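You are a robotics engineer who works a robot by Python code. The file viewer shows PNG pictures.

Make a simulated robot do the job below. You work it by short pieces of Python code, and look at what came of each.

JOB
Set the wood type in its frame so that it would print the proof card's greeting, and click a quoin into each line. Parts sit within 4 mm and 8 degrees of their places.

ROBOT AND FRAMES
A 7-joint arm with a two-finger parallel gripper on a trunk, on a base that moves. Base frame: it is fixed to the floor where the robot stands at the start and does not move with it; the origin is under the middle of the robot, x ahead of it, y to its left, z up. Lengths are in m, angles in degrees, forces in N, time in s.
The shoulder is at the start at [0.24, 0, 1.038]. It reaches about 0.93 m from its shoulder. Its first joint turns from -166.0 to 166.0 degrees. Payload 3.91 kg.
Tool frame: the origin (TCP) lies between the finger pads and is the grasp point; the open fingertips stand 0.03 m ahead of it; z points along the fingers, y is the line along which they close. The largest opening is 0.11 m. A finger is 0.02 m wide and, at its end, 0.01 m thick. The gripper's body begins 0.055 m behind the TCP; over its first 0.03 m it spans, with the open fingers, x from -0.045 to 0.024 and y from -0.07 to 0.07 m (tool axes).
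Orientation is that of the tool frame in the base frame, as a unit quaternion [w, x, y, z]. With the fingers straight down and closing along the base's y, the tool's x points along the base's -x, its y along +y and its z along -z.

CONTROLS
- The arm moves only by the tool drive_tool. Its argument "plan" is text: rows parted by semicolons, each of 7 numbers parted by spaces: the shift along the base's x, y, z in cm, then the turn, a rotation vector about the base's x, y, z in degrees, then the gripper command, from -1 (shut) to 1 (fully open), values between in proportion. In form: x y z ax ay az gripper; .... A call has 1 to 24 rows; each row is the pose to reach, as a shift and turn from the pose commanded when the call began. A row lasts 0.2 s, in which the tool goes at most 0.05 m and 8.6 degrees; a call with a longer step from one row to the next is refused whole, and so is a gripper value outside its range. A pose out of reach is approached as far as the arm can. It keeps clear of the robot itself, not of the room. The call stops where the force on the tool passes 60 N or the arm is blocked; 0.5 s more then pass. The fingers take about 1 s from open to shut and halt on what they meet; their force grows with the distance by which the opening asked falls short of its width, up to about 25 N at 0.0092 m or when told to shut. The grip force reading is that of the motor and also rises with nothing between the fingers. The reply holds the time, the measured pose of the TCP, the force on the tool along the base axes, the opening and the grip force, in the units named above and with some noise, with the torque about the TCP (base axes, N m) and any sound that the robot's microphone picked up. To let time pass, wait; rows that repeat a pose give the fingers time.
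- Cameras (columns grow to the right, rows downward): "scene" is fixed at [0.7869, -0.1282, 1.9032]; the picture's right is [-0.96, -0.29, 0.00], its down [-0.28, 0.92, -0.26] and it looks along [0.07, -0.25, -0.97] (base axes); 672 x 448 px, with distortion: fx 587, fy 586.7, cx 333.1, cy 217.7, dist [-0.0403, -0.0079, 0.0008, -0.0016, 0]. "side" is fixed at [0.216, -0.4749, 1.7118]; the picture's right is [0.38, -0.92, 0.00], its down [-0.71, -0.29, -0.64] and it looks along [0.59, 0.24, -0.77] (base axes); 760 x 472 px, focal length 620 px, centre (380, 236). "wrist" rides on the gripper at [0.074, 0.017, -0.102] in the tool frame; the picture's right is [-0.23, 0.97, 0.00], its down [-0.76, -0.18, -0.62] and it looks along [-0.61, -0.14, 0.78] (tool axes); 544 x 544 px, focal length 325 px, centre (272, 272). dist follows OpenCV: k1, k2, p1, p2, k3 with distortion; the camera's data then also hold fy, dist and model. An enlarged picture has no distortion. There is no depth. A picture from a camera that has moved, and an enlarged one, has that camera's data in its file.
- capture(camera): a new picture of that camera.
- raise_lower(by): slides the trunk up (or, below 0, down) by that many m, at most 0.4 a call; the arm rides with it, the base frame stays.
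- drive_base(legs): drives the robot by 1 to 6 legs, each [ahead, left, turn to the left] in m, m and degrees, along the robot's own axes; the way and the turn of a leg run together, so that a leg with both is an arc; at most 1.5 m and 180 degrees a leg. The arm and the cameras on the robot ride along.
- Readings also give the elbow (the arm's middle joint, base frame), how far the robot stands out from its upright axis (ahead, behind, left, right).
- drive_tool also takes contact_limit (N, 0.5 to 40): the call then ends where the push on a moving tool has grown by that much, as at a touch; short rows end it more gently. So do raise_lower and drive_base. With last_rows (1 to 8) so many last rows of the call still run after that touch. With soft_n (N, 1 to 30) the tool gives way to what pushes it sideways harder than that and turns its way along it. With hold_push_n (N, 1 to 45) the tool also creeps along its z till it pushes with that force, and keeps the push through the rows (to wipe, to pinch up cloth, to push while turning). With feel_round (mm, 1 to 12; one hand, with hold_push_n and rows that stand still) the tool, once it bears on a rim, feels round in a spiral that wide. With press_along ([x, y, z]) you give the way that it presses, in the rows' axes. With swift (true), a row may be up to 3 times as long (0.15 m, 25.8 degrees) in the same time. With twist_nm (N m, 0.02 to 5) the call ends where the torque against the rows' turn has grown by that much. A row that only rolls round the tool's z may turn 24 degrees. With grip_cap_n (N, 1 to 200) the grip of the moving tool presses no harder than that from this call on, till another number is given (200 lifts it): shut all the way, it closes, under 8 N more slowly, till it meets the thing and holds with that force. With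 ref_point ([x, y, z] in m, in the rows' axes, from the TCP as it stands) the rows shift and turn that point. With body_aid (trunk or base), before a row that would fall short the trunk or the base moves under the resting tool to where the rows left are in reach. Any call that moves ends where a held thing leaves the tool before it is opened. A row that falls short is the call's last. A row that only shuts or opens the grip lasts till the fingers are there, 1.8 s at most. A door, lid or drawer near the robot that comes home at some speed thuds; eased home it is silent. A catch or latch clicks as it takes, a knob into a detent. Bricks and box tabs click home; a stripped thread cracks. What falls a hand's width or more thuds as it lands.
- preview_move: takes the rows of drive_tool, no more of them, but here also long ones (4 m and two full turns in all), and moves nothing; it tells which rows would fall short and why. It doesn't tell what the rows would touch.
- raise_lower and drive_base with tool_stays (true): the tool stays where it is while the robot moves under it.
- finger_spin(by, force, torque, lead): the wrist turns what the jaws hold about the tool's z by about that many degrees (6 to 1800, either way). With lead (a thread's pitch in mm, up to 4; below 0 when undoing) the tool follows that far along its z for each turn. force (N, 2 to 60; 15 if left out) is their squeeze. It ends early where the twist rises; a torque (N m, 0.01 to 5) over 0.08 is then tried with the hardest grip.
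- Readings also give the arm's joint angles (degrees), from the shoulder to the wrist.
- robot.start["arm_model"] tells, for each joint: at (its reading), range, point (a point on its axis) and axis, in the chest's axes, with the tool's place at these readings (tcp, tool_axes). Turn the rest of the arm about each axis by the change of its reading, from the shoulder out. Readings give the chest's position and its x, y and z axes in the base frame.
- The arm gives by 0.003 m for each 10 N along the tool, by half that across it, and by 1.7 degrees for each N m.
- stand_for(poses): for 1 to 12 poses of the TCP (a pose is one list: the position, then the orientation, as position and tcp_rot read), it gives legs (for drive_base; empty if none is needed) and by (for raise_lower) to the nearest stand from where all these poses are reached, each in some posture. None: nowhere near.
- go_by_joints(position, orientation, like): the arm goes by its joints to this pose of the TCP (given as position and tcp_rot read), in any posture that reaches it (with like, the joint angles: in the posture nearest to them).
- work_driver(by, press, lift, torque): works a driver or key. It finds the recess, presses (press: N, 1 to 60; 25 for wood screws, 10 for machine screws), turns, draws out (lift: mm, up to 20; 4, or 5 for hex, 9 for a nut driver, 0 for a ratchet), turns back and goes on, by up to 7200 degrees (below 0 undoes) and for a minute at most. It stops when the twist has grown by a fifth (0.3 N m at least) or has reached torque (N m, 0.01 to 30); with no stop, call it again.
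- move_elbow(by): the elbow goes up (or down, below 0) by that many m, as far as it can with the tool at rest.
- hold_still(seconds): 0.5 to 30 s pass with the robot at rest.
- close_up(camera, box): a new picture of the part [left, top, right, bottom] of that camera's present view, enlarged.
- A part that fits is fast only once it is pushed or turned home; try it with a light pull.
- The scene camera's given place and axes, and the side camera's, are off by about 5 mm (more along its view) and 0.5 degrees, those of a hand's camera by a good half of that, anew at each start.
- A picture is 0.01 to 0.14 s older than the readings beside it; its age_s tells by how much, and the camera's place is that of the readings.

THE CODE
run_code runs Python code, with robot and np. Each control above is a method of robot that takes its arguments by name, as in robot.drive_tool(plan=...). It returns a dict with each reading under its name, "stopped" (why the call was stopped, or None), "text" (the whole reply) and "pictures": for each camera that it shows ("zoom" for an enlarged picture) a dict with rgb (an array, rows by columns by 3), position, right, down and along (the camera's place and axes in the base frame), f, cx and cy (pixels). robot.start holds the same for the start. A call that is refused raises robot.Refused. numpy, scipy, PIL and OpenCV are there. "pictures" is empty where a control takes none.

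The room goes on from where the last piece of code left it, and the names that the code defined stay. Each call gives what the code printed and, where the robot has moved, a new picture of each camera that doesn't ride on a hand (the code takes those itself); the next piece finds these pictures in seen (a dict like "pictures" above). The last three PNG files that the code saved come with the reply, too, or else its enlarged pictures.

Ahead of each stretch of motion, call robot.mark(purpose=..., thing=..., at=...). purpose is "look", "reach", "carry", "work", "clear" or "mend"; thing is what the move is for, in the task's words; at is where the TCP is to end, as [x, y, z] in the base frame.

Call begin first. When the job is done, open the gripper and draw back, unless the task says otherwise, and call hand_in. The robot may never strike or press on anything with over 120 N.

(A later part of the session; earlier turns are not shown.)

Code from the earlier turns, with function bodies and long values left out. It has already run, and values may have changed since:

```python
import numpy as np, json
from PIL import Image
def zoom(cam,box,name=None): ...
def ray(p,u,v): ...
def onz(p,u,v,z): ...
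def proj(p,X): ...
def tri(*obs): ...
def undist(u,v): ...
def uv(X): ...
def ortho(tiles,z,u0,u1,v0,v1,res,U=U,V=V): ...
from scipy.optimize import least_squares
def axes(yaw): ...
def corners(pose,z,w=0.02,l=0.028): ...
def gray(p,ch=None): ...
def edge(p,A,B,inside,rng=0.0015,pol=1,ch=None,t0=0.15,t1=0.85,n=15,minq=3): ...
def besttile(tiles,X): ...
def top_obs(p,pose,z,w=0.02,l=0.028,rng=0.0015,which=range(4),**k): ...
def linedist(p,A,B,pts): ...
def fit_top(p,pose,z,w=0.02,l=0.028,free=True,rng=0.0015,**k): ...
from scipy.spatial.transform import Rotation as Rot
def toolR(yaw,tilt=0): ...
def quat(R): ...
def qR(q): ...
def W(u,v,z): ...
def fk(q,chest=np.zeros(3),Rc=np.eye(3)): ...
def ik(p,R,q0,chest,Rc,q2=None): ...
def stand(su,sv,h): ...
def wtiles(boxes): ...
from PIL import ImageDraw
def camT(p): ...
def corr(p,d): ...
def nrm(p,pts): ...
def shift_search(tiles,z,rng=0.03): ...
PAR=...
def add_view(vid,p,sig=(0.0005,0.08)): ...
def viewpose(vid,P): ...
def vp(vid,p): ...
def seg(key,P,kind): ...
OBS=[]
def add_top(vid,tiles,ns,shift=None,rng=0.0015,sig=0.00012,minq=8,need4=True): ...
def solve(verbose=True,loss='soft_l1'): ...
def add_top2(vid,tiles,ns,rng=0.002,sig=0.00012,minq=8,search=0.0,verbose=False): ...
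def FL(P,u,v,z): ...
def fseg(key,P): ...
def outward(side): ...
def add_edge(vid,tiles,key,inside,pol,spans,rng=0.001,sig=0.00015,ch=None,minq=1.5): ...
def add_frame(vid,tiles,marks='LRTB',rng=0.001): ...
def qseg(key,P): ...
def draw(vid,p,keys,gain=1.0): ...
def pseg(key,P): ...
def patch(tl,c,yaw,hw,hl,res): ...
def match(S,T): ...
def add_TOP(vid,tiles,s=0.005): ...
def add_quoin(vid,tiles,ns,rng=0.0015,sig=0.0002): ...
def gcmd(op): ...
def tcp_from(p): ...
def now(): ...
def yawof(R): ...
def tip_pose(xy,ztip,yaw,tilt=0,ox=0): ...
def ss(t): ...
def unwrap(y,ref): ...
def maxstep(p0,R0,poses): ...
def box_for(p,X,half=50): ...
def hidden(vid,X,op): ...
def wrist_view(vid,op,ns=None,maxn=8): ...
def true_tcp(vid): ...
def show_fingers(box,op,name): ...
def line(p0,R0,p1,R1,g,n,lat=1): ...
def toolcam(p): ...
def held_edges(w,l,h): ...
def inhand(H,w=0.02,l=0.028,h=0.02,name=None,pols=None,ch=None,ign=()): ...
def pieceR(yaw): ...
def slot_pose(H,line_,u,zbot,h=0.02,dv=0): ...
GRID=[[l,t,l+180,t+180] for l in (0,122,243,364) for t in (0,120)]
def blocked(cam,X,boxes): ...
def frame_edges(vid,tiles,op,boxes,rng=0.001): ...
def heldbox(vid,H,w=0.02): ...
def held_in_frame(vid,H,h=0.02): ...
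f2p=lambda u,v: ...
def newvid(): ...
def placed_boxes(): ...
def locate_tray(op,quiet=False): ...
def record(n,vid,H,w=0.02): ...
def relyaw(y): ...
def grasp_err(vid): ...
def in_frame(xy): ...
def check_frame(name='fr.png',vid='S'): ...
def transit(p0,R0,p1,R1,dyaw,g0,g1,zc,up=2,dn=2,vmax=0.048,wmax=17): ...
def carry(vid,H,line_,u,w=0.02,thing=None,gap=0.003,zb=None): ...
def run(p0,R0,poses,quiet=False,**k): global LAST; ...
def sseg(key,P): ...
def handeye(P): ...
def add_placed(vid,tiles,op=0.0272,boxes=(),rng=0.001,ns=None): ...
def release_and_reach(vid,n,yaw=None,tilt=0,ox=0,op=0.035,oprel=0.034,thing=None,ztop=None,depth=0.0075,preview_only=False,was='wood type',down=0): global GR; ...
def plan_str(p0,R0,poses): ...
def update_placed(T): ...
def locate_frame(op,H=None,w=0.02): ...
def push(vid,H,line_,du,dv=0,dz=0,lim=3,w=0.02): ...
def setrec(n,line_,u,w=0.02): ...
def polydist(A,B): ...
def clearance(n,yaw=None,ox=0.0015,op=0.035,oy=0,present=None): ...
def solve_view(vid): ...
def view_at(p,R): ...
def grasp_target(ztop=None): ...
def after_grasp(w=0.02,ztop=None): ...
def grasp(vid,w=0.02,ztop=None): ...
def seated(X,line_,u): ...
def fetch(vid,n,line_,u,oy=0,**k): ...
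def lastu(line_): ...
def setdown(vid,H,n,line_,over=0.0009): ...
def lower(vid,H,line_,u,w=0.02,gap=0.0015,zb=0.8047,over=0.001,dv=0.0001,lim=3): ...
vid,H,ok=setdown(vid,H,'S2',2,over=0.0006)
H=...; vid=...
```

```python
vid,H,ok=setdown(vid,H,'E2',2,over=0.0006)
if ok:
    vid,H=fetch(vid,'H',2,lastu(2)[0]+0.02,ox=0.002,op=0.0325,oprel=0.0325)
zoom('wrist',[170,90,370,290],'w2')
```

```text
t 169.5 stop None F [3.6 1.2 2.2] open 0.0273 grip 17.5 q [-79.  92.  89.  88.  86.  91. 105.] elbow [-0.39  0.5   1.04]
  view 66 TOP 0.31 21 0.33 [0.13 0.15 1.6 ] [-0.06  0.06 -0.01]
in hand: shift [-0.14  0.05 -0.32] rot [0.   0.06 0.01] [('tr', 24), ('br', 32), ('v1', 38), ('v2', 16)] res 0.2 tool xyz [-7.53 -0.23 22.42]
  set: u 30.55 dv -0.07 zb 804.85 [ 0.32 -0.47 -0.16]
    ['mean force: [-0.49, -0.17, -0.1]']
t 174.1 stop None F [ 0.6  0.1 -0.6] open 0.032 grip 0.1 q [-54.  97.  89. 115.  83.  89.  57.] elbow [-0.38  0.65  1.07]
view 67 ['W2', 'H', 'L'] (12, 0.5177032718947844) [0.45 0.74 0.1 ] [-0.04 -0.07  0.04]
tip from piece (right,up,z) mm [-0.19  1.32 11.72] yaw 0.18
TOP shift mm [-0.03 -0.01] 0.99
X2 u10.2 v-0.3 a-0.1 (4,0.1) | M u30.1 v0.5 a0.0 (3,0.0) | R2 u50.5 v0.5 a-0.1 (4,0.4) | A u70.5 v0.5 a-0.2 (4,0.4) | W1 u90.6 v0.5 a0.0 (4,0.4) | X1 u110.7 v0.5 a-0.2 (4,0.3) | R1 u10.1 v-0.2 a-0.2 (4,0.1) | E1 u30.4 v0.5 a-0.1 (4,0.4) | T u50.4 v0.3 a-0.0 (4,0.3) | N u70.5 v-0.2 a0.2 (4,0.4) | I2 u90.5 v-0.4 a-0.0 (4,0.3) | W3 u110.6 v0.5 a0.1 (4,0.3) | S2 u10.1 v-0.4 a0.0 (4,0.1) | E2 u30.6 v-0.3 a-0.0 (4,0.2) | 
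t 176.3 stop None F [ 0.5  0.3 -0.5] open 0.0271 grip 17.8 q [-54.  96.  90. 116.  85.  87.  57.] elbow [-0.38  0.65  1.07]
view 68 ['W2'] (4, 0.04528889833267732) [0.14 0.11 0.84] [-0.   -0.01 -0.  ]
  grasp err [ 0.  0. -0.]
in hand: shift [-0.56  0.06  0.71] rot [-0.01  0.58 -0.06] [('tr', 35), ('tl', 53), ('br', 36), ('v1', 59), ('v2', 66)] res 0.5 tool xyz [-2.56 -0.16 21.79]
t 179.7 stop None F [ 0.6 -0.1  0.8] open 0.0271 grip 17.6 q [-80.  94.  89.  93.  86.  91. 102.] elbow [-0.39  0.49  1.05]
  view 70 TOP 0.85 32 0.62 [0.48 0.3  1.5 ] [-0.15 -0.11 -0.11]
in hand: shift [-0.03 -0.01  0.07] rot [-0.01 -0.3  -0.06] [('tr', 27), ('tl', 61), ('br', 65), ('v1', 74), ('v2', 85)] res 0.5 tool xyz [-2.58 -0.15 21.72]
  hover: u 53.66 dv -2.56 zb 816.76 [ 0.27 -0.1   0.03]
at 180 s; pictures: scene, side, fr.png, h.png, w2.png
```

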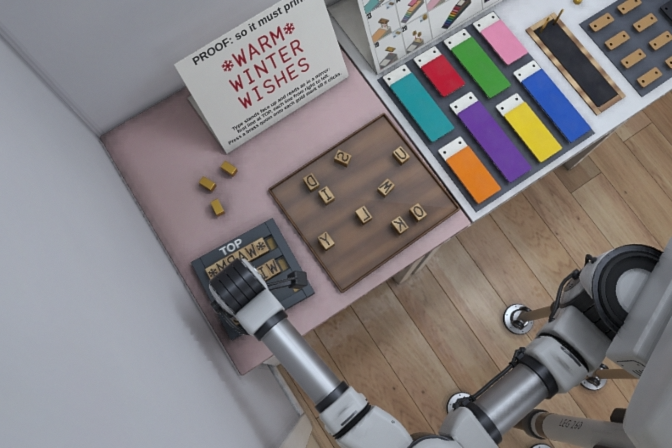

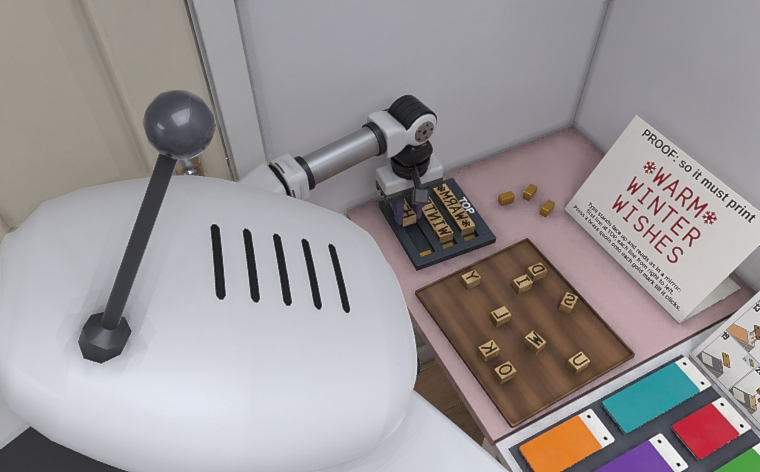

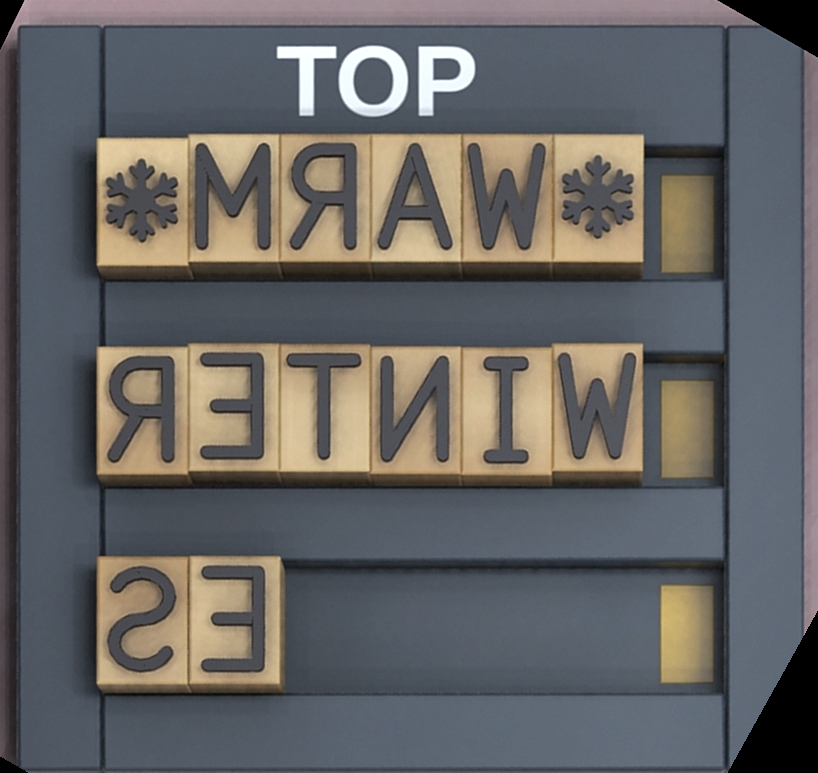

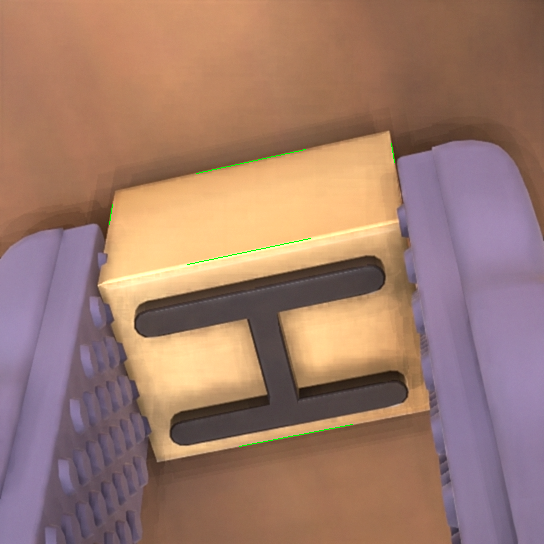

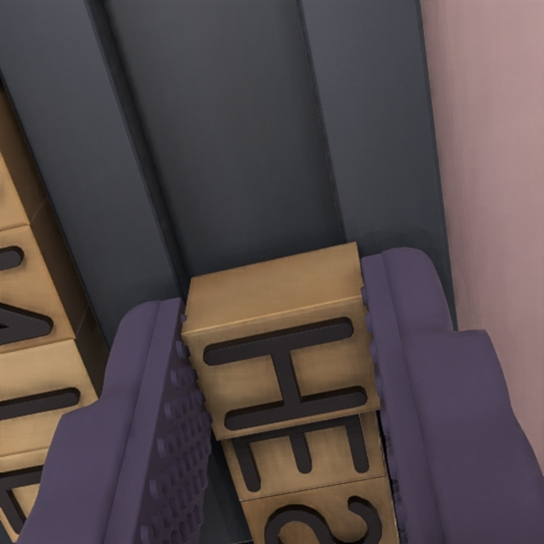

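```python
vid,H,ok=setdown(vid,H,'H',2,over=0.0006)
if ok:
    vid,H=fetch(vid,'S1',2,lastu(2)[0]+0.02,ox=0.002,op=0.0325,oprel=0.0325)
zoom('wrist',[170,90,370,290],'w2')
```

```text
t 181.4 stop None F [ 0.7 -2.3  1.5] open 0.0271 grip 17.5 q [-79.  93.  90.  92.  86.  90. 102.] elbow [-0.4   0.49  1.05]
  view 71 TOP 0.62 22 0.56 [-0.75 -0.78 -0.96] [0.13 0.04 0.02]
in hand: shift [ 0.07 -0.03 -0.03] rot [-0.01  0.37  0.05] [('tr', 25), ('br', 40), ('v1', 36), ('v2', 70)] res 0.3 tool xyz [-2.52 -0.13 21.75]
  set: u 51.17 dv 0.53 zb 806.11 [-0.06  0.09  0.09]
    ['mean force: [-2.09, 1.02, -0.11]']
t 185.4 stop None F [ 0.3 -0.   0.3] open 0.0323 grip 0.0 q [-49.  97.  91. 104.  83.  88.  25.] elbow [-0.37  0.68  1.08]
view 72 [] (0, 0.0) [0. 0. 0.] [0. 0. 0.]
tip from piece (right,up,z) mm [ 4.59  2.65 10.78] yaw -0.26
TOP shift mm [-0.03  0.  ] 0.99
X2 u10.2 v-0.3 a-0.1 (4,0.1) | M u30.1 v0.6 a0.1 (3,0.0) | R2 u50.5 v0.5 a-0.1 (4,0.4) | A u70.5 v0.6 a-0.2 (4,0.4) | W1 u90.6 v0.5 a0.0 (4,0.4) | X1 u110.7 v0.5 a-0.2 (4,0.3) | R1 u10.1 v-0.2 a-0.2 (4,0.1) | E1 u30.4 v0.5 a-0.1 (4,0.4) | T u50.5 v0.4 a-0.0 (4,0.3) | N u70.5 v-0.2 a0.2 (4,0.4) | I2 u90.5 v-0.4 a-0.0 (4,0.3) | W3 u110.6 v0.5 a0.1 (4,0.3) | S2 u10.1 v-0.4 a0.1 (4,0.1) | E2 u30.4 v-0.3 a0.0 (4,0.3) | H u50.7 v0.6 a0.1 (4,0.2) | 
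CHECK
at 185 s; pictures: scene, side, fr.png, w2.png
```

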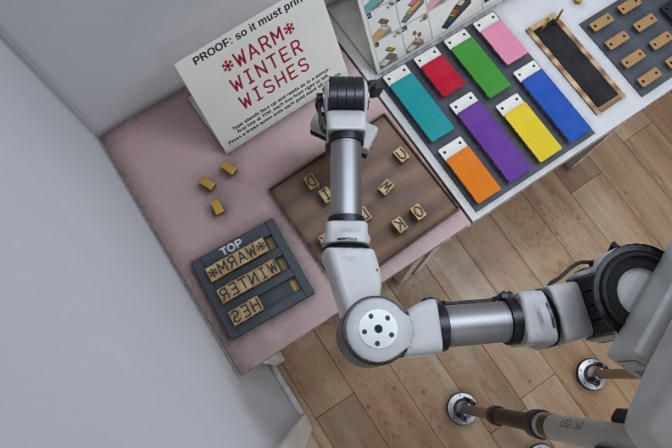

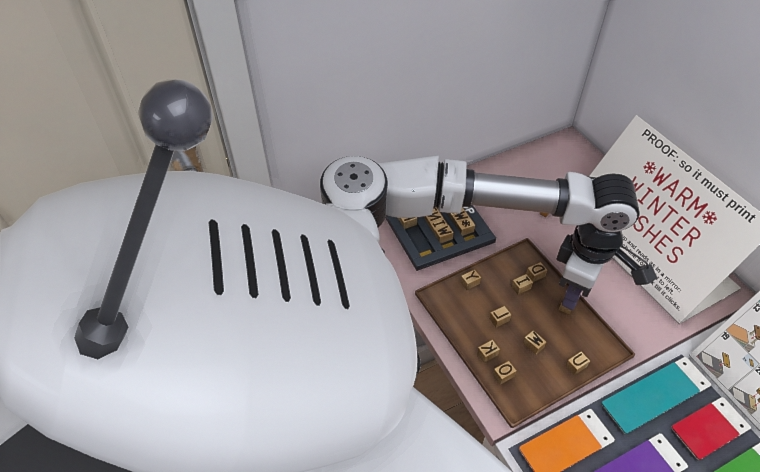

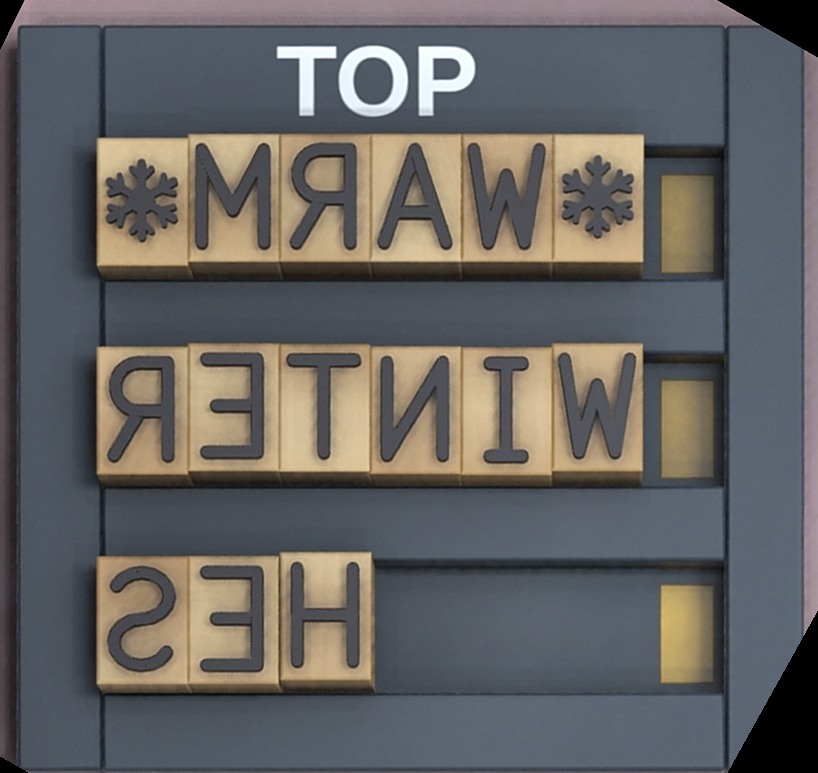

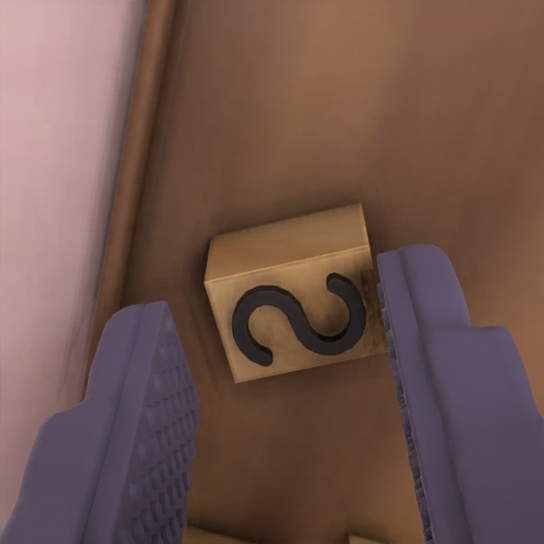

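```python
def add_partial(vid,n,op):
    T=[zoom('wrist',[215,150,335,270])];c=np.r_[PAR['p'+n][:2],PAR['zt'][0]]
    for rng in (0.0022,0.001):
        OBS[:]=[o for o in OBS if not(o[0]==vid and o[1][0]=='top' and o[1][1]==n)]
        for i in range(4):
            A,B=seg(('top',n,i),PAR,'wrist');m=(A+B)/2;o=(m-c)/np.linalg.norm(m-c)
            if any(hidden(vid,A+(B-A)*t,op-0.001) for t in (0.15,0.5,0.85)): continue
            add_edge(vid,T,('top',n,i),-o,1,[(0.15,0.85)],rng,sig=0.0001,minq=6)
        k=solve_view(vid)
    draw(vid,T[0],[('top',n,i) for i in range(4)],1.4).save('a.png');print(k,(PAR['v'+vid][:3]*1000).round(2))
add_partial(vid,'S1',0.0325);grasp_err(vid)
```

```text
(3, 0.07522233725201216) [0.83 0.5  1.22]
tip from piece (right,up,z) mm [ 3.21  2.03 10.17] yaw -0.24
at 185 s; pictures: a.png
```

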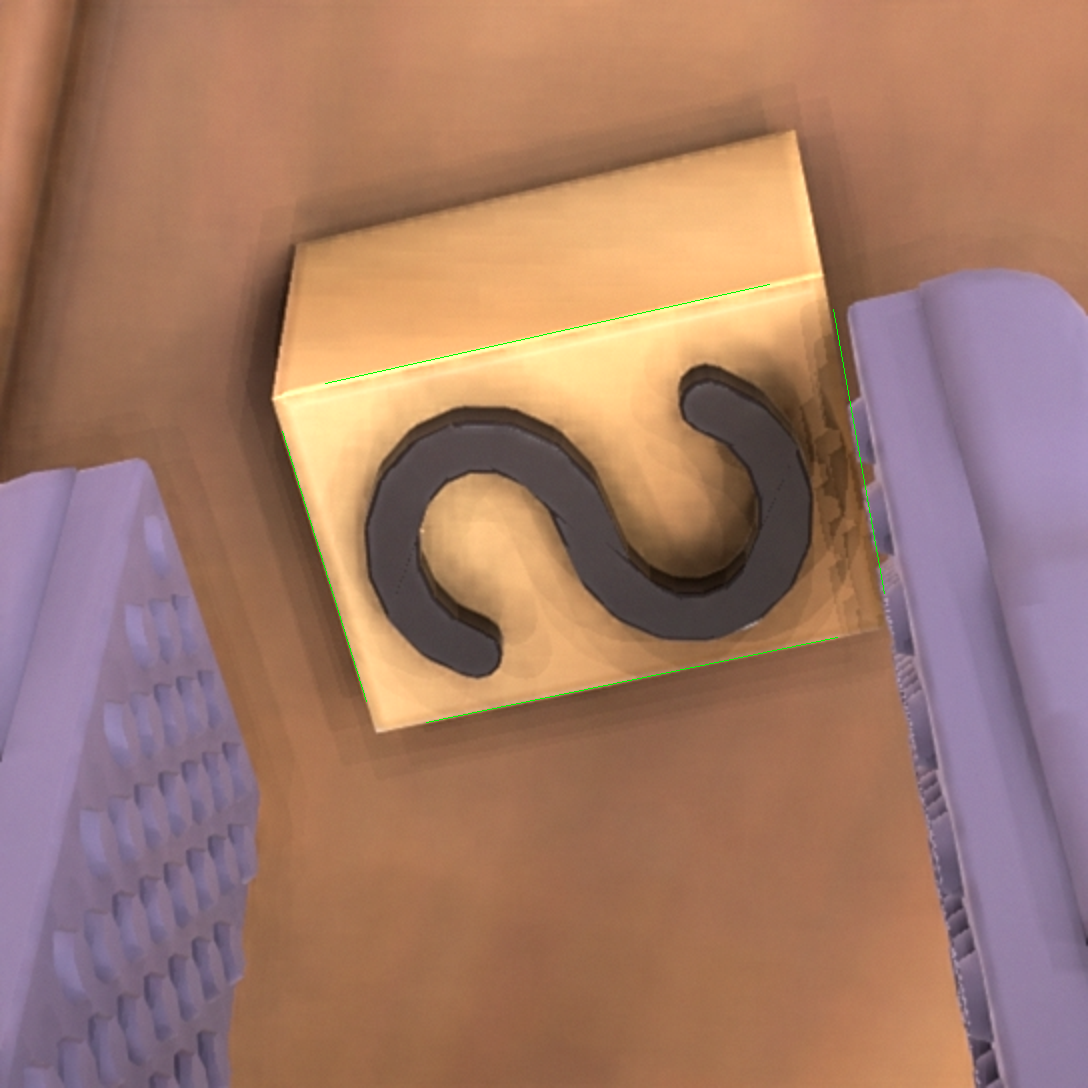

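```python
GR['depth']=0.008
vid,H=grasp(vid)
if vid:
    vid,H=carry(vid,H,2,lastu(2)[0]+0.02)
zoom('wrist',[170,90,370,290],'w2')
```

```text
t 187.5 stop None F [-0.  -0.1  0.7] open 0.027 grip 17.5 q [-49.  95.  92. 104.  86.  87.  25.] elbow [-0.37  0.68  1.07]
view 73 [] (0, 0.0) [0. 0. 0.] [0. 0. 0.]
  grasp err [ 0.  0. -0.]
in hand: shift [0.44 0.09 0.43] rot [0.24 0.59 0.27] [('tr', 34), ('tl', 37), ('br', 31), ('v1', 64), ('v2', 77)] res 0.8 tool xyz [-1.56 -0.19 21.57]
t 190.7 stop None F [-0.2  0.2 -0.2] open 0.027 grip 17.6 q [-80.  93.  88.  96.  87.  92.  99.] elbow [-0.39  0.49  1.05]
  view 75 TOP 0.86 37 0.62 [-0.22  0.2   0.19] [-0.04 -0.02 -0.17]
in hand: shift [ 0.09 -0.06  0.12] rot [0.08 0.13 0.08] [('tr', 26), ('tl', 31), ('br', 66), ('v1', 65), ('v2', 92)] res 0.3 tool xyz [-1.46 -0.13 21.45]
  hover: u 72.32 dv -1.31 zb 819.01 [0.1  0.22 0.31]
at 191 s; pictures: scene, side, h.png, w2.png
```

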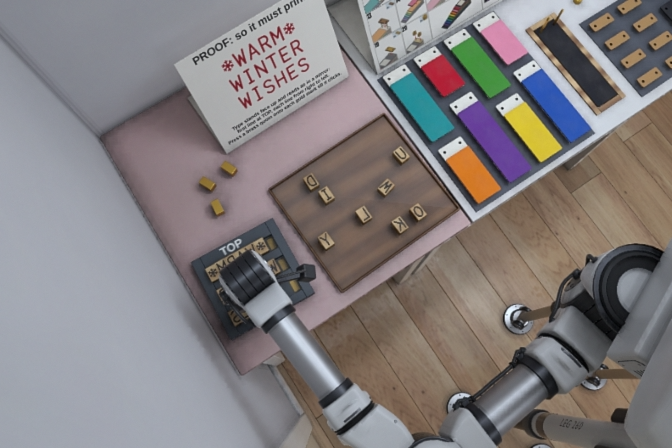

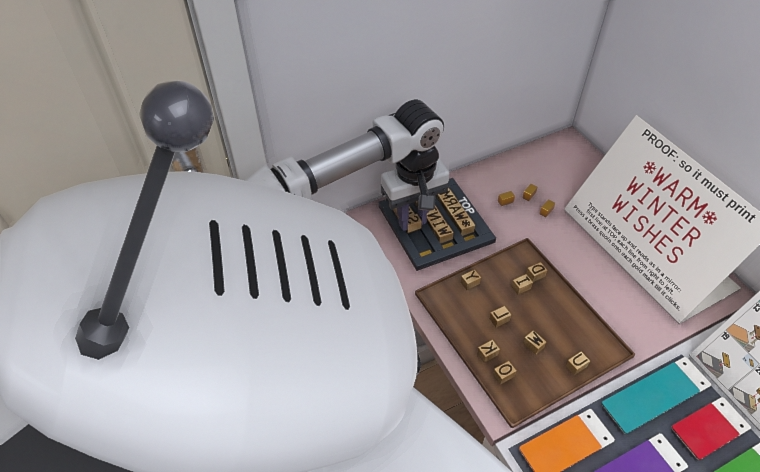

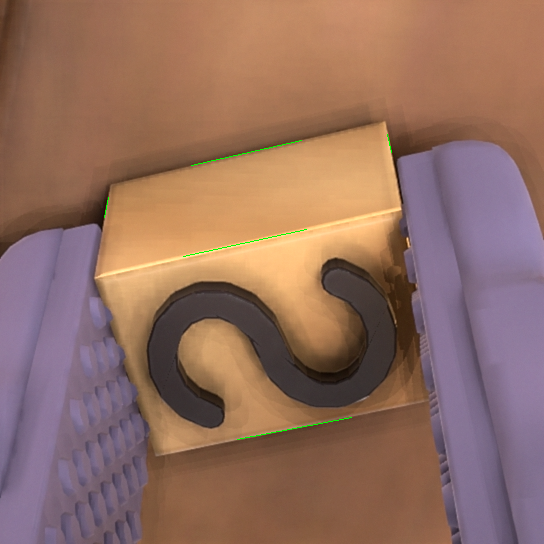

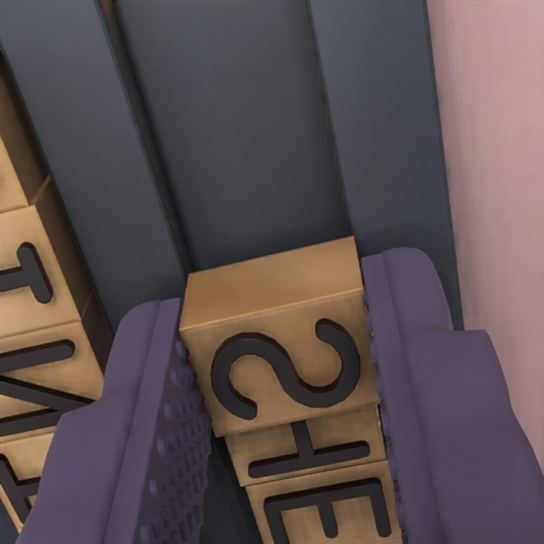

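```python
def inhand(H,w=0.02,l=0.028,h=0.02,name=None,pols=None,ch=None,ign=()):
    Rp,tp=H;top=150+max(0,-tp[0]-0.004)*2200
    p=toolcam(zoom('wrist',[215,top,335,top+120]));E=held_edges(w,l,h)
    if tp[0]+w/2<0.005: ign=tuple(ign)+('v2',)
    ins={'tr':[-1,0,0],'tl':[1,0,0],'br':[0,0,1],'v1':[0,-1,0],'v2':[0,1,0]}
    def pose(x): return Rp@Rot.from_rotvec(x[3:]).as_matrix(),tp+Rp@x[:3]
    x=np.zeros(6)
    for rng in (0.0016,0.0006):
        R,t=pose(x);ob=[]
        for k,(a,b) in E.items():
            if k in ign: continue
            c=[edge(p,t+R@a,t+R@b,R@ins[k],rng,pol,ch=ch,t0=0.1,t1=0.9,minq=2) for pol in ((1,-1) if k=='tr' else (1,))]
            c=[e for e in c if e]
            if c: ob.append((k,)+max(c,key=lambda e:e[1]))
        def res(x):
            R,t=pose(x);return np.concatenate([linedist(p,t+R@E[k][0],t+R@E[k][1],pts)/(0.00025 if k=='tr' else 0.00008) for k,pts,q in ob]+[[(t[1]+0.00013)/0.0001],x/np.r_[.001,.0005,.0007,np.radians([.3,.7,.3])]])
        s=least_squares(res,x,x_scale=.001,loss='soft_l1',f_scale=2);x=s.x
    R,t=pose(x)
    print('in hand: shift',(x[:3]*1000).round(2),'rot',np.degrees(x[3:]).round(2),[(k,round(q)) for k,_,q in ob],'res',np.abs(s.fun[:-6]).max().round(1),'tool xyz',(t*1000).round(2))
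    if name:
        im=Image.fromarray(np.clip(p['rgb']*1.4,0,255).astype(np.uint8));d=ImageDraw.Draw(im)
        for a,b in E.values():
            a,b=np.array(a),np.array(b);d.line([tuple(q) for q in proj(p,np.array([t+R@(a*.7+b*.3),t+R@(a*.3+b*.7)]))],fill=(0,255,0))
        im.save(name)
    return R,t
vid,H,ok=setdown(vid,H,'S1',2,over=0.0006)
if ok:
    r=release_and_reach(vid,'I1',ox=0.0117,op=0.0325,oprel=0.0325,depth=0.008)
    GR['oy']=0
    vid=locate_tray(0.0325);grasp_err(vid);T=check_frame();update_placed(T);zoom('wrist',[150,110,390,350],'w1')
    print(clearance('I1',ox=0.0117,op=0.0325))
```

```text
t 192.5 stop None F [-0.4 -0.4  0.4] open 0.027 grip 17.1 q [-80.  92.  89.  95.  87.  92. 100.] elbow [-0.39  0.49  1.04]
  view 76 TOP 0.69 25 0.69 [-0.11 -0.1   0.94] [ 0.05  0.08 -0.03]
in hand: shift [ 0.01 -0.01 -0.02] rot [0.05 0.14 0.03] [('tr', 23), ('br', 37), ('v1', 42), ('v2', 75)] res 0.3 tool xyz [-1.45 -0.12 21.47]
  set: u 70.77 dv -0.18 zb 805.84 [-0.31 -0.08 -0.1 ]
    ['mean force: [-0.27, -0.65, 0.14]']
t 195.9 stop None F [-1.  0.  0.] open 0.0317 grip 0.1 q [-60.  95.  88. 109.  85.  90.  62.] elbow [-0.39  0.62  1.06]
view 77 ['L', 'I1'] (8, 0.1663152149505251) [-0.66  0.58  0.55] [-0.02  0.03 -0.13]
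tip from piece (right,up,z) mm [11.67  0.1  11.56] yaw -0.03
TOP shift mm [-0.03 -0.  ] 0.99
X2 u10.2 v-0.3 a-0.1 (4,0.1) | M u30.1 v0.6 a0.1 (3,0.0) | R2 u50.5 v0.5 a-0.1 (4,0.4) | A u70.5 v0.6 a-0.2 (4,0.4) | W1 u90.6 v0.5 a0.1 (4,0.4) | X1 u110.7 v0.5 a-0.1 (4,0.3) | R1 u10.1 v-0.2 a-0.2 (4,0.1) | E1 u30.4 v0.5 a-0.1 (4,0.4) | T u50.5 v0.4 a-0.0 (4,0.3) | N u70.5 v-0.2 a0.2 (4,0.4) | I2 u90.5 v-0.4 a-0.0 (4,0.3) | W3 u110.6 v0.5 a0.0 (4,0.3) | S2 u10.1 v-0.4 a0.1 (4,0.1) | E2 u30.4 v-0.3 a-0.0 (4,0.3) | H u50.4 v0.5 a0.0 (4,0.3) | S1 u70.7 v0.2 a-0.0 (4,0.2) | 
[(np.float64(1.6), 'D'), (np.float64(31.9), 'L')]
at 196 s; pictures: scene, side, fr.png, w1.png
```

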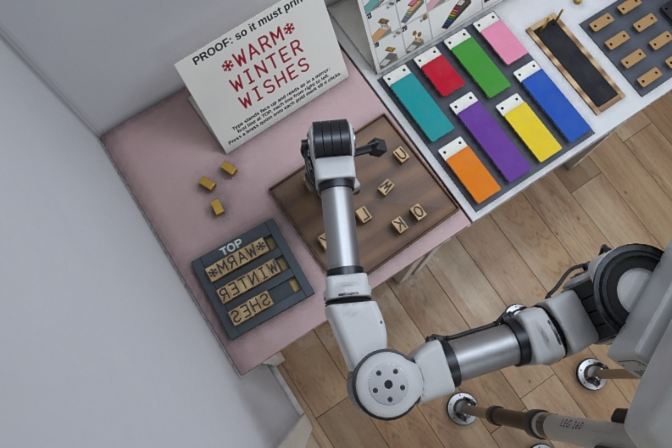

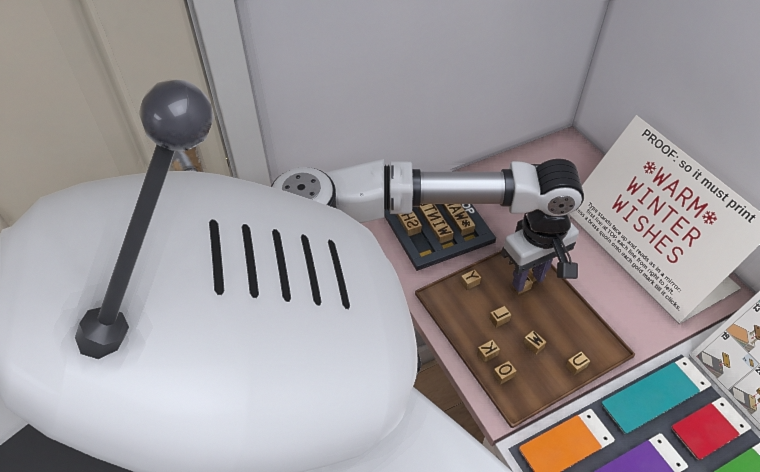

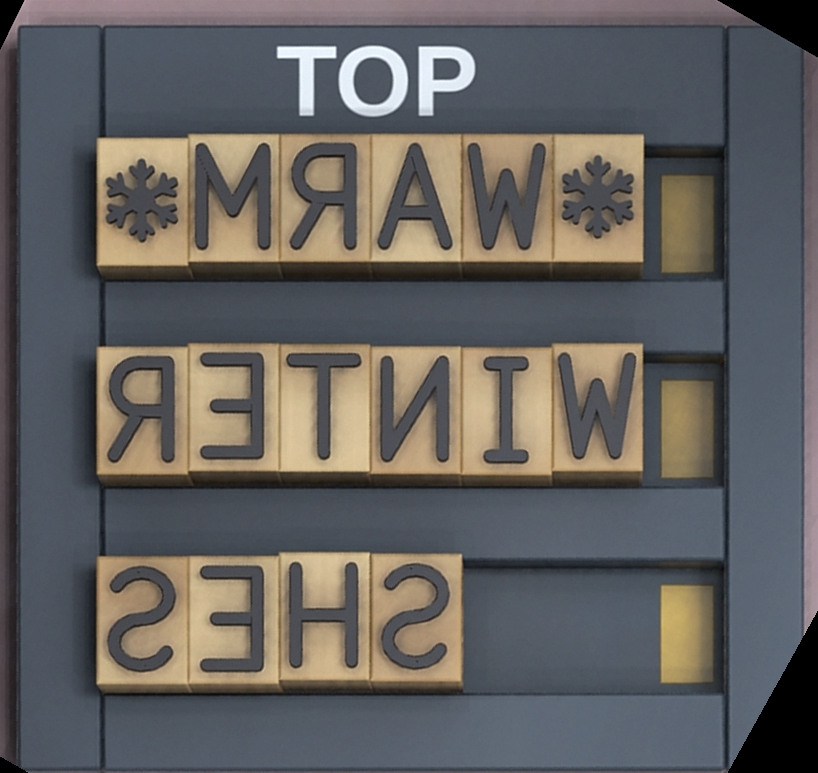

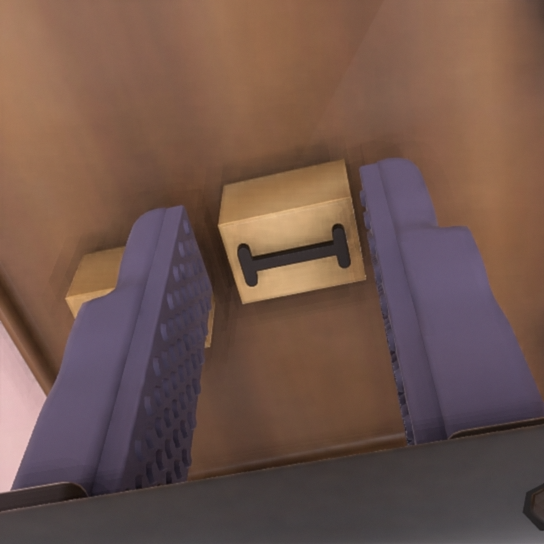

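```python
vid,H=grasp(vid)
zoom('wrist',[150,110,390,350],'w1')
```

```text
t 197.6 stop None F [-0.5  0.1  0.4] open 0.027 grip 17.5 q [-60.  93.  90. 109.  87.  89.  62.] elbow [-0.39  0.62  1.05]
view 78 ['L'] (4, 0.04907648325053709) [ 0.73 -0.65  0.71] [ 0.01  0.   -0.03]
  grasp err [-0.  0. -0.]
in hand: shift [0.89 0.09 1.04] rot [0.15 0.46 0.07] [('tr', 26), ('tl', 69), ('br', 30), ('v1', 49)] res 0.8 tool xyz [-10.81  -0.19  20.96]
at 198 s; pictures: scene, side, h.png, w1.png
```

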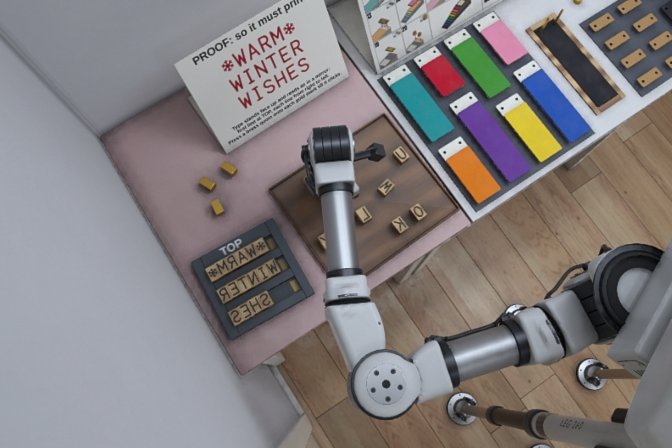

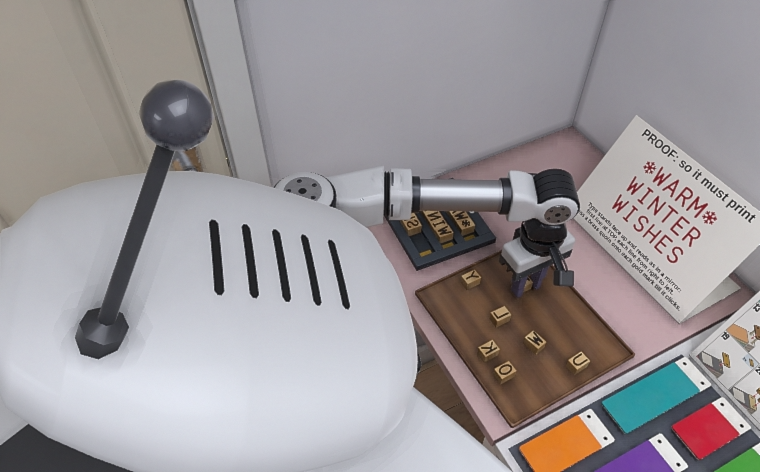

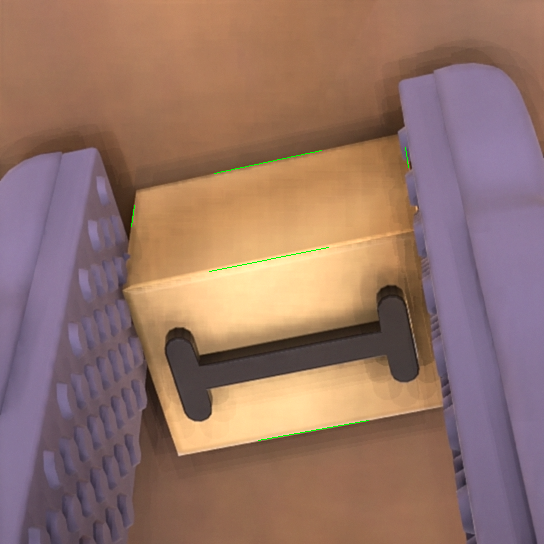

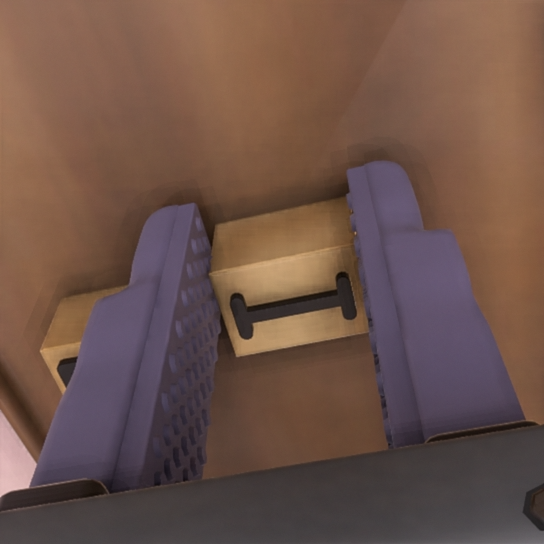

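```python
vid,H=carry(vid,H,2,lastu(2)[0]+0.02)
H=inhand(H,name='h.png');print(held_in_frame(vid,H))
zoom('wrist',[170,110,370,310],'w2')
```

```text
t 200.3 stop None F [-0.1  0.9  0. ] open 0.0269 grip 17.7 q [-82.  92.  88. 102.  87.  92.  94.] elbow [-0.39  0.48  1.05]
  view 80 TOP 0.39 20 0.61 [-0.16  0.03  0.69] [-0.02 -0.06 -0.15]
in hand: shift [ 0.23 -0.06  0.32] rot [0.03 0.19 0.02] [('tr', 23), ('tl', 84), ('br', 58), ('v1', 54)] res 0.5 tool xyz [-10.58  -0.13  20.64]
  hover: u 93.57 dv -0.45 zb 817.07 [ 0.24  0.45 -0.02]
in hand: shift [ 0.07 -0.01  0.09] rot [ 0.    0.13 -0.04] [('tr', 26), ('tl', 95), ('br', 66), ('v1', 61)] res 0.4 tool xyz [-10.51  -0.12  20.55]
(array([ 0.0936, -0.0465,  0.8172]), array([ 0.2412,  0.5886, -0.0595]))
at 200 s; pictures: scene, side, h.png, w2.png
```

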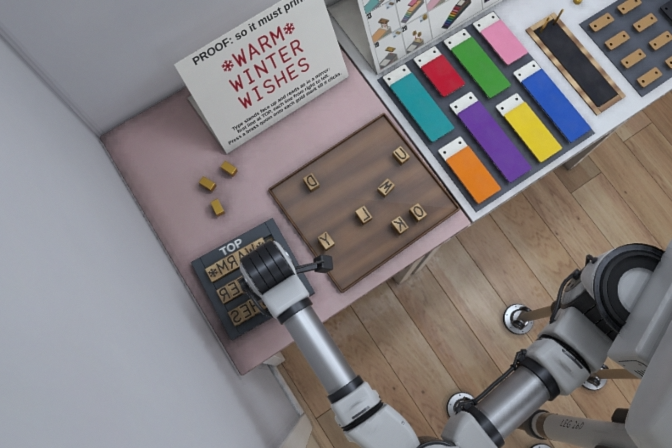

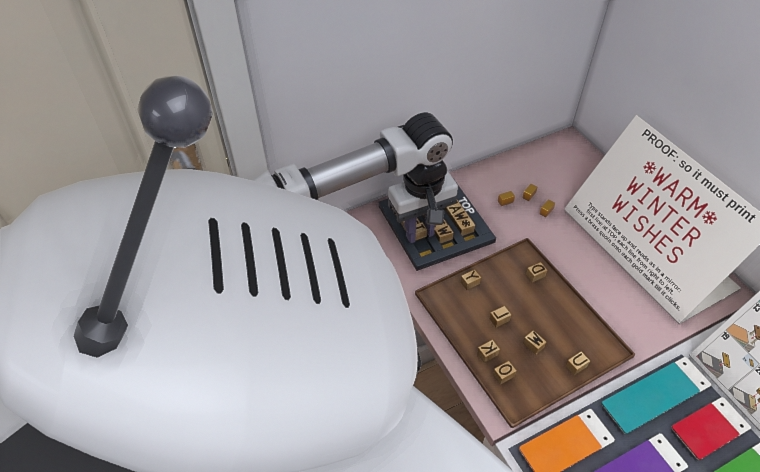

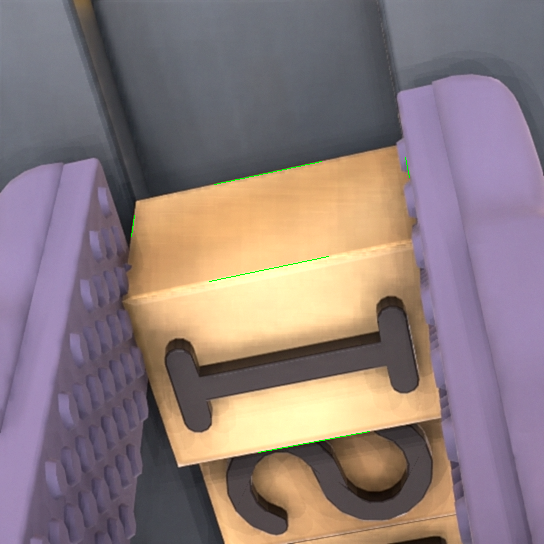

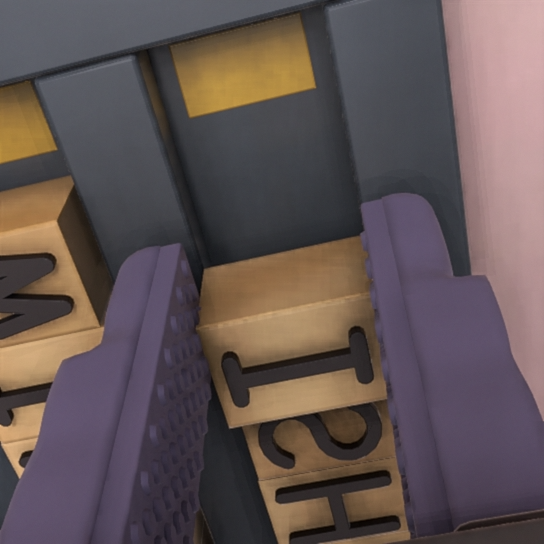

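```python
vid,H,ok=setdown(vid,H,'I1',2,over=0.0004)
if ok:
    vid,H=fetch(vid,'W2',2,lastu(2)[0]+0.02,ox=0.002,op=0.0325,oprel=0.0325)
zoom('wrist',[170,90,370,290],'w2')
```

```text
t 201.8 stop None F [ 1.1 -0.4  0.5] open 0.0269 grip 17.6 q [-81.  91.  89. 101.  88.  91.  95.] elbow [-0.39  0.48  1.05]
  view 81 TOP 0.2 19 0.18 [-0.36 -0.59  1.3 ] [ 0.06  0.03 -0.04]
in hand: shift [-0.01  0.01 -0.07] rot [-0.01  0.16 -0.03] [('tr', 24), ('br', 38), ('v1', 27)] res 0.2 tool xyz [-10.52  -0.13  20.62]
  set: u 90.32 dv 0.36 zb 805.53 [-0.07  0.18 -0.07]
    ['mean force: [-0.77, -0.5, 0.06]']
t 205.5 stop None F [ 0.2 -0.4 -0.6] open 0.0319 grip 0.0 q [-59. 102.  90. 124.  80.  83. -56.] elbow [-0.38  0.62  1.11]
view 82 ['W2', 'U'] (8, 0.15521930230970363) [-0.07  0.55  0.04] [-0.01  0.09 -0.17]
tip from piece (right,up,z) mm [ 5.03  0.77 13.22] yaw 0.03
TOP shift mm [-0.04  0.  ] 0.99
X2 u10.1 v-0.3 a-0.2 (4,0.1) | M u30.1 v0.6 a0.1 (3,0.0) | R2 u50.5 v0.5 a-0.1 (4,0.4) | A u70.5 v0.6 a-0.2 (4,0.4) | W1 u90.6 v0.5 a0.0 (4,0.4) | X1 u110.7 v0.5 a-0.2 (4,0.3) | R1 u10.1 v-0.2 a-0.2 (4,0.1) | E1 u30.4 v0.5 a-0.1 (4,0.4) | T u50.5 v0.4 a0.0 (4,0.3) | N u70.5 v-0.2 a0.2 (4,0.4) | I2 u90.5 v-0.4 a-0.0 (4,0.3) | W3 u110.6 v0.5 a0.1 (4,0.3) | S2 u10.1 v-0.4 a0.1 (4,0.1) | E2 u30.4 v-0.3 a-0.0 (4,0.3) | H u50.5 v0.5 a0.0 (4,0.3) | S1 u70.5 v0.2 a0.1 (4,0.4) | I1 u90.7 v0.4 a0.1 (4,0.2) | 
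t 207.9 stop None F [ 0.4 -0.1  0.1] open 0.0275 grip 17.5 q [-59. 101.  93. 125.  82.  82. -57.] elbow [-0.39  0.62  1.1 ]
view 83 ['U', 'L'] (8, 0.12903303391863047) [-0.19  0.02  0.9 ] [ 0.07  0.05 -0.05]
  grasp err [ 1.16 -0.35 -1.23]
in hand: shift [0.6  0.04 0.47] rot [0.12 0.35 0.06] [('tr', 46), ('tl', 56), ('br', 55), ('v1', 83), ('v2', 66)] res 0.7 tool xyz [-0.74 -0.14 20.8 ]
t 211.1 stop None F [-0.  -0.7 -0.2] open 0.0275 grip 17.7 q [-82.  92.  87. 104.  86.  93.  93.] elbow [-0.39  0.48  1.05]
  view 84 TOP 0.13 18 0.38 [-0.23  0.01  1.45] [-0.01 -0.14 -0.06]
in hand: shift [ 0.11 -0.01  0.07] rot [0.05 0.17 0.04] [('tr', 30), ('tl', 33), ('br', 63), ('v1', 84), ('v2', 78)] res 0.4 tool xyz [-0.63 -0.13 20.72]
  hover: u 113.53 dv -2.11 zb 817.58 [ 0.12 -0.19 -0.15]
at 211 s; pictures: scene, side, fr.png, h.png, w2.png
```

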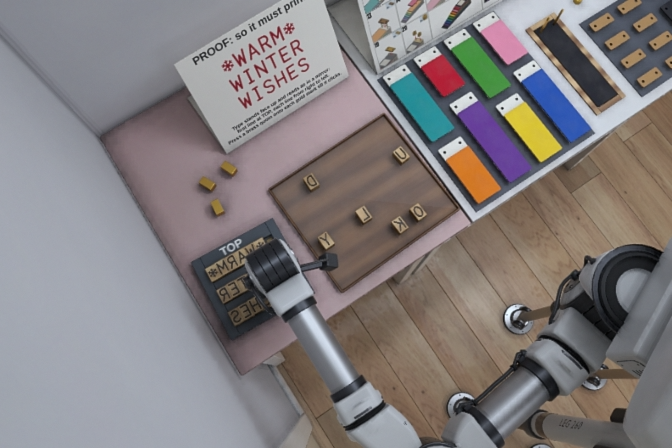

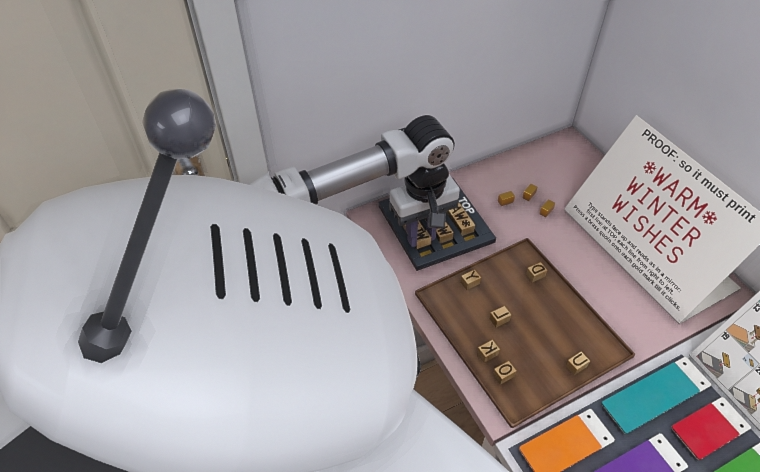

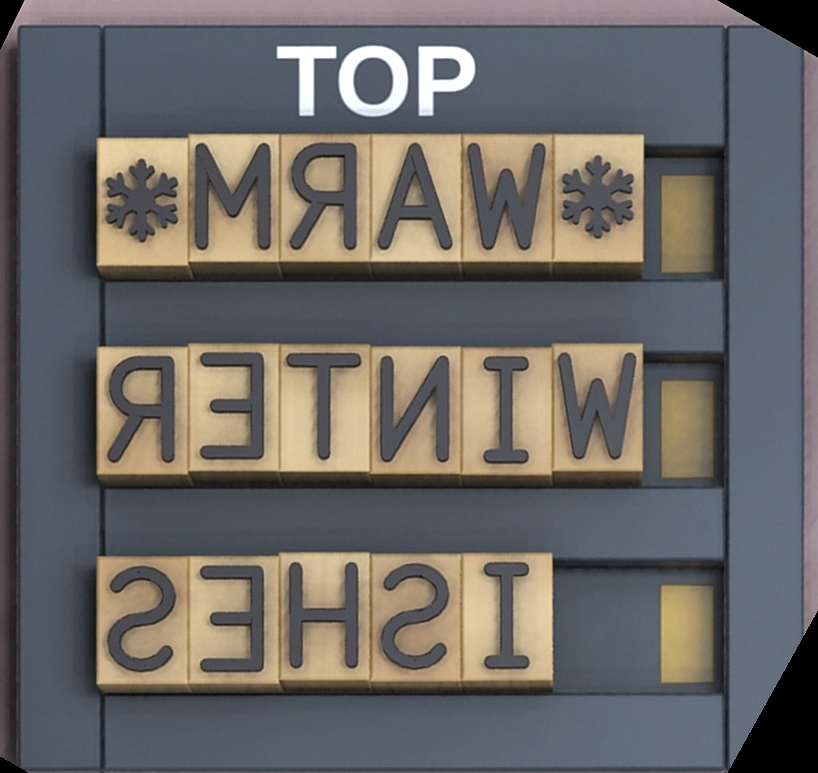

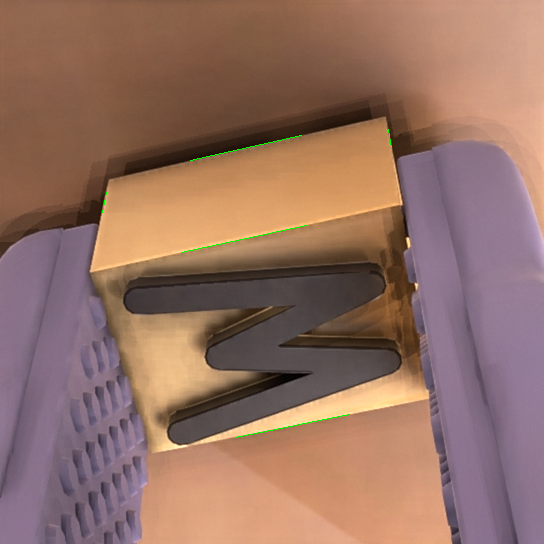

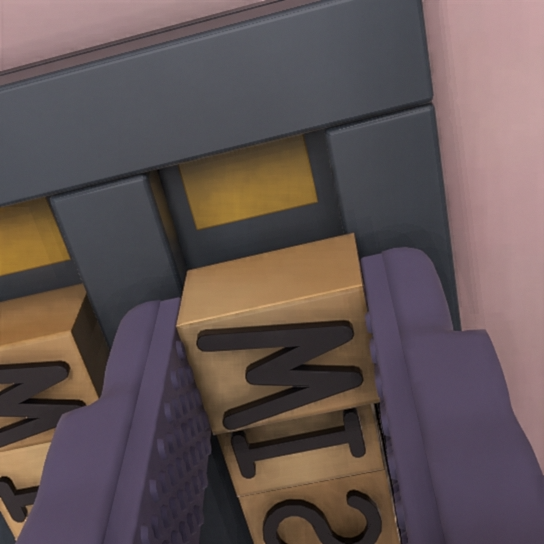

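```python
vid,H,ok=setdown(vid,H,'W2',2,over=0.0006)
Tw=wtiles(GRID);tl=[vp(vid,t) for t in Tw]
Oc=patch(tl,FL(PAR,0.13,-0.02,PAR['fd'][7]),PAR['fpose'][2],0.035,0.065,0.00012)
im=Image.fromarray(np.clip(Oc*1.5,0,255).astype(np.uint8));d=ImageDraw.Draw(im)
f2p=lambda u,v:((u-0.13+0.035)/0.00012,(-0.02+0.065-v)/0.00012)
for u_ in np.arange(0.136,0.1421,0.001): d.line([f2p(u_,-0.001),f2p(u_,0.001 if round(u_*1000)!=139 else 0.003)],fill=(0,255,0))
im.save('a.png');zoom('wrist',[170,110,370,310],'w1')
```

```text
t 212.8 stop None F [ 2.3 -0.2 -0.1] open 0.0275 grip 17.3 q [-81.  92.  88. 103.  88.  92.  93.] elbow [-0.39  0.48  1.04]
  view 85 TOP 0 16 0.35 [ 0.43 -0.27 -0.06] [-0.03 -0.06 -0.02]
in hand: shift [ 0.15 -0.01  0.09] rot [-0.01  0.57  0.02] [('tr', 25), ('br', 24), ('v1', 40), ('v2', 58)] res 0.5 tool xyz [-0.49 -0.12 20.63]
  set: u 109.98 dv -0.06 zb 805.09 [-0.09  0.99 -0.06]
at 213 s; pictures: scene, side, a.png, w1.png
```

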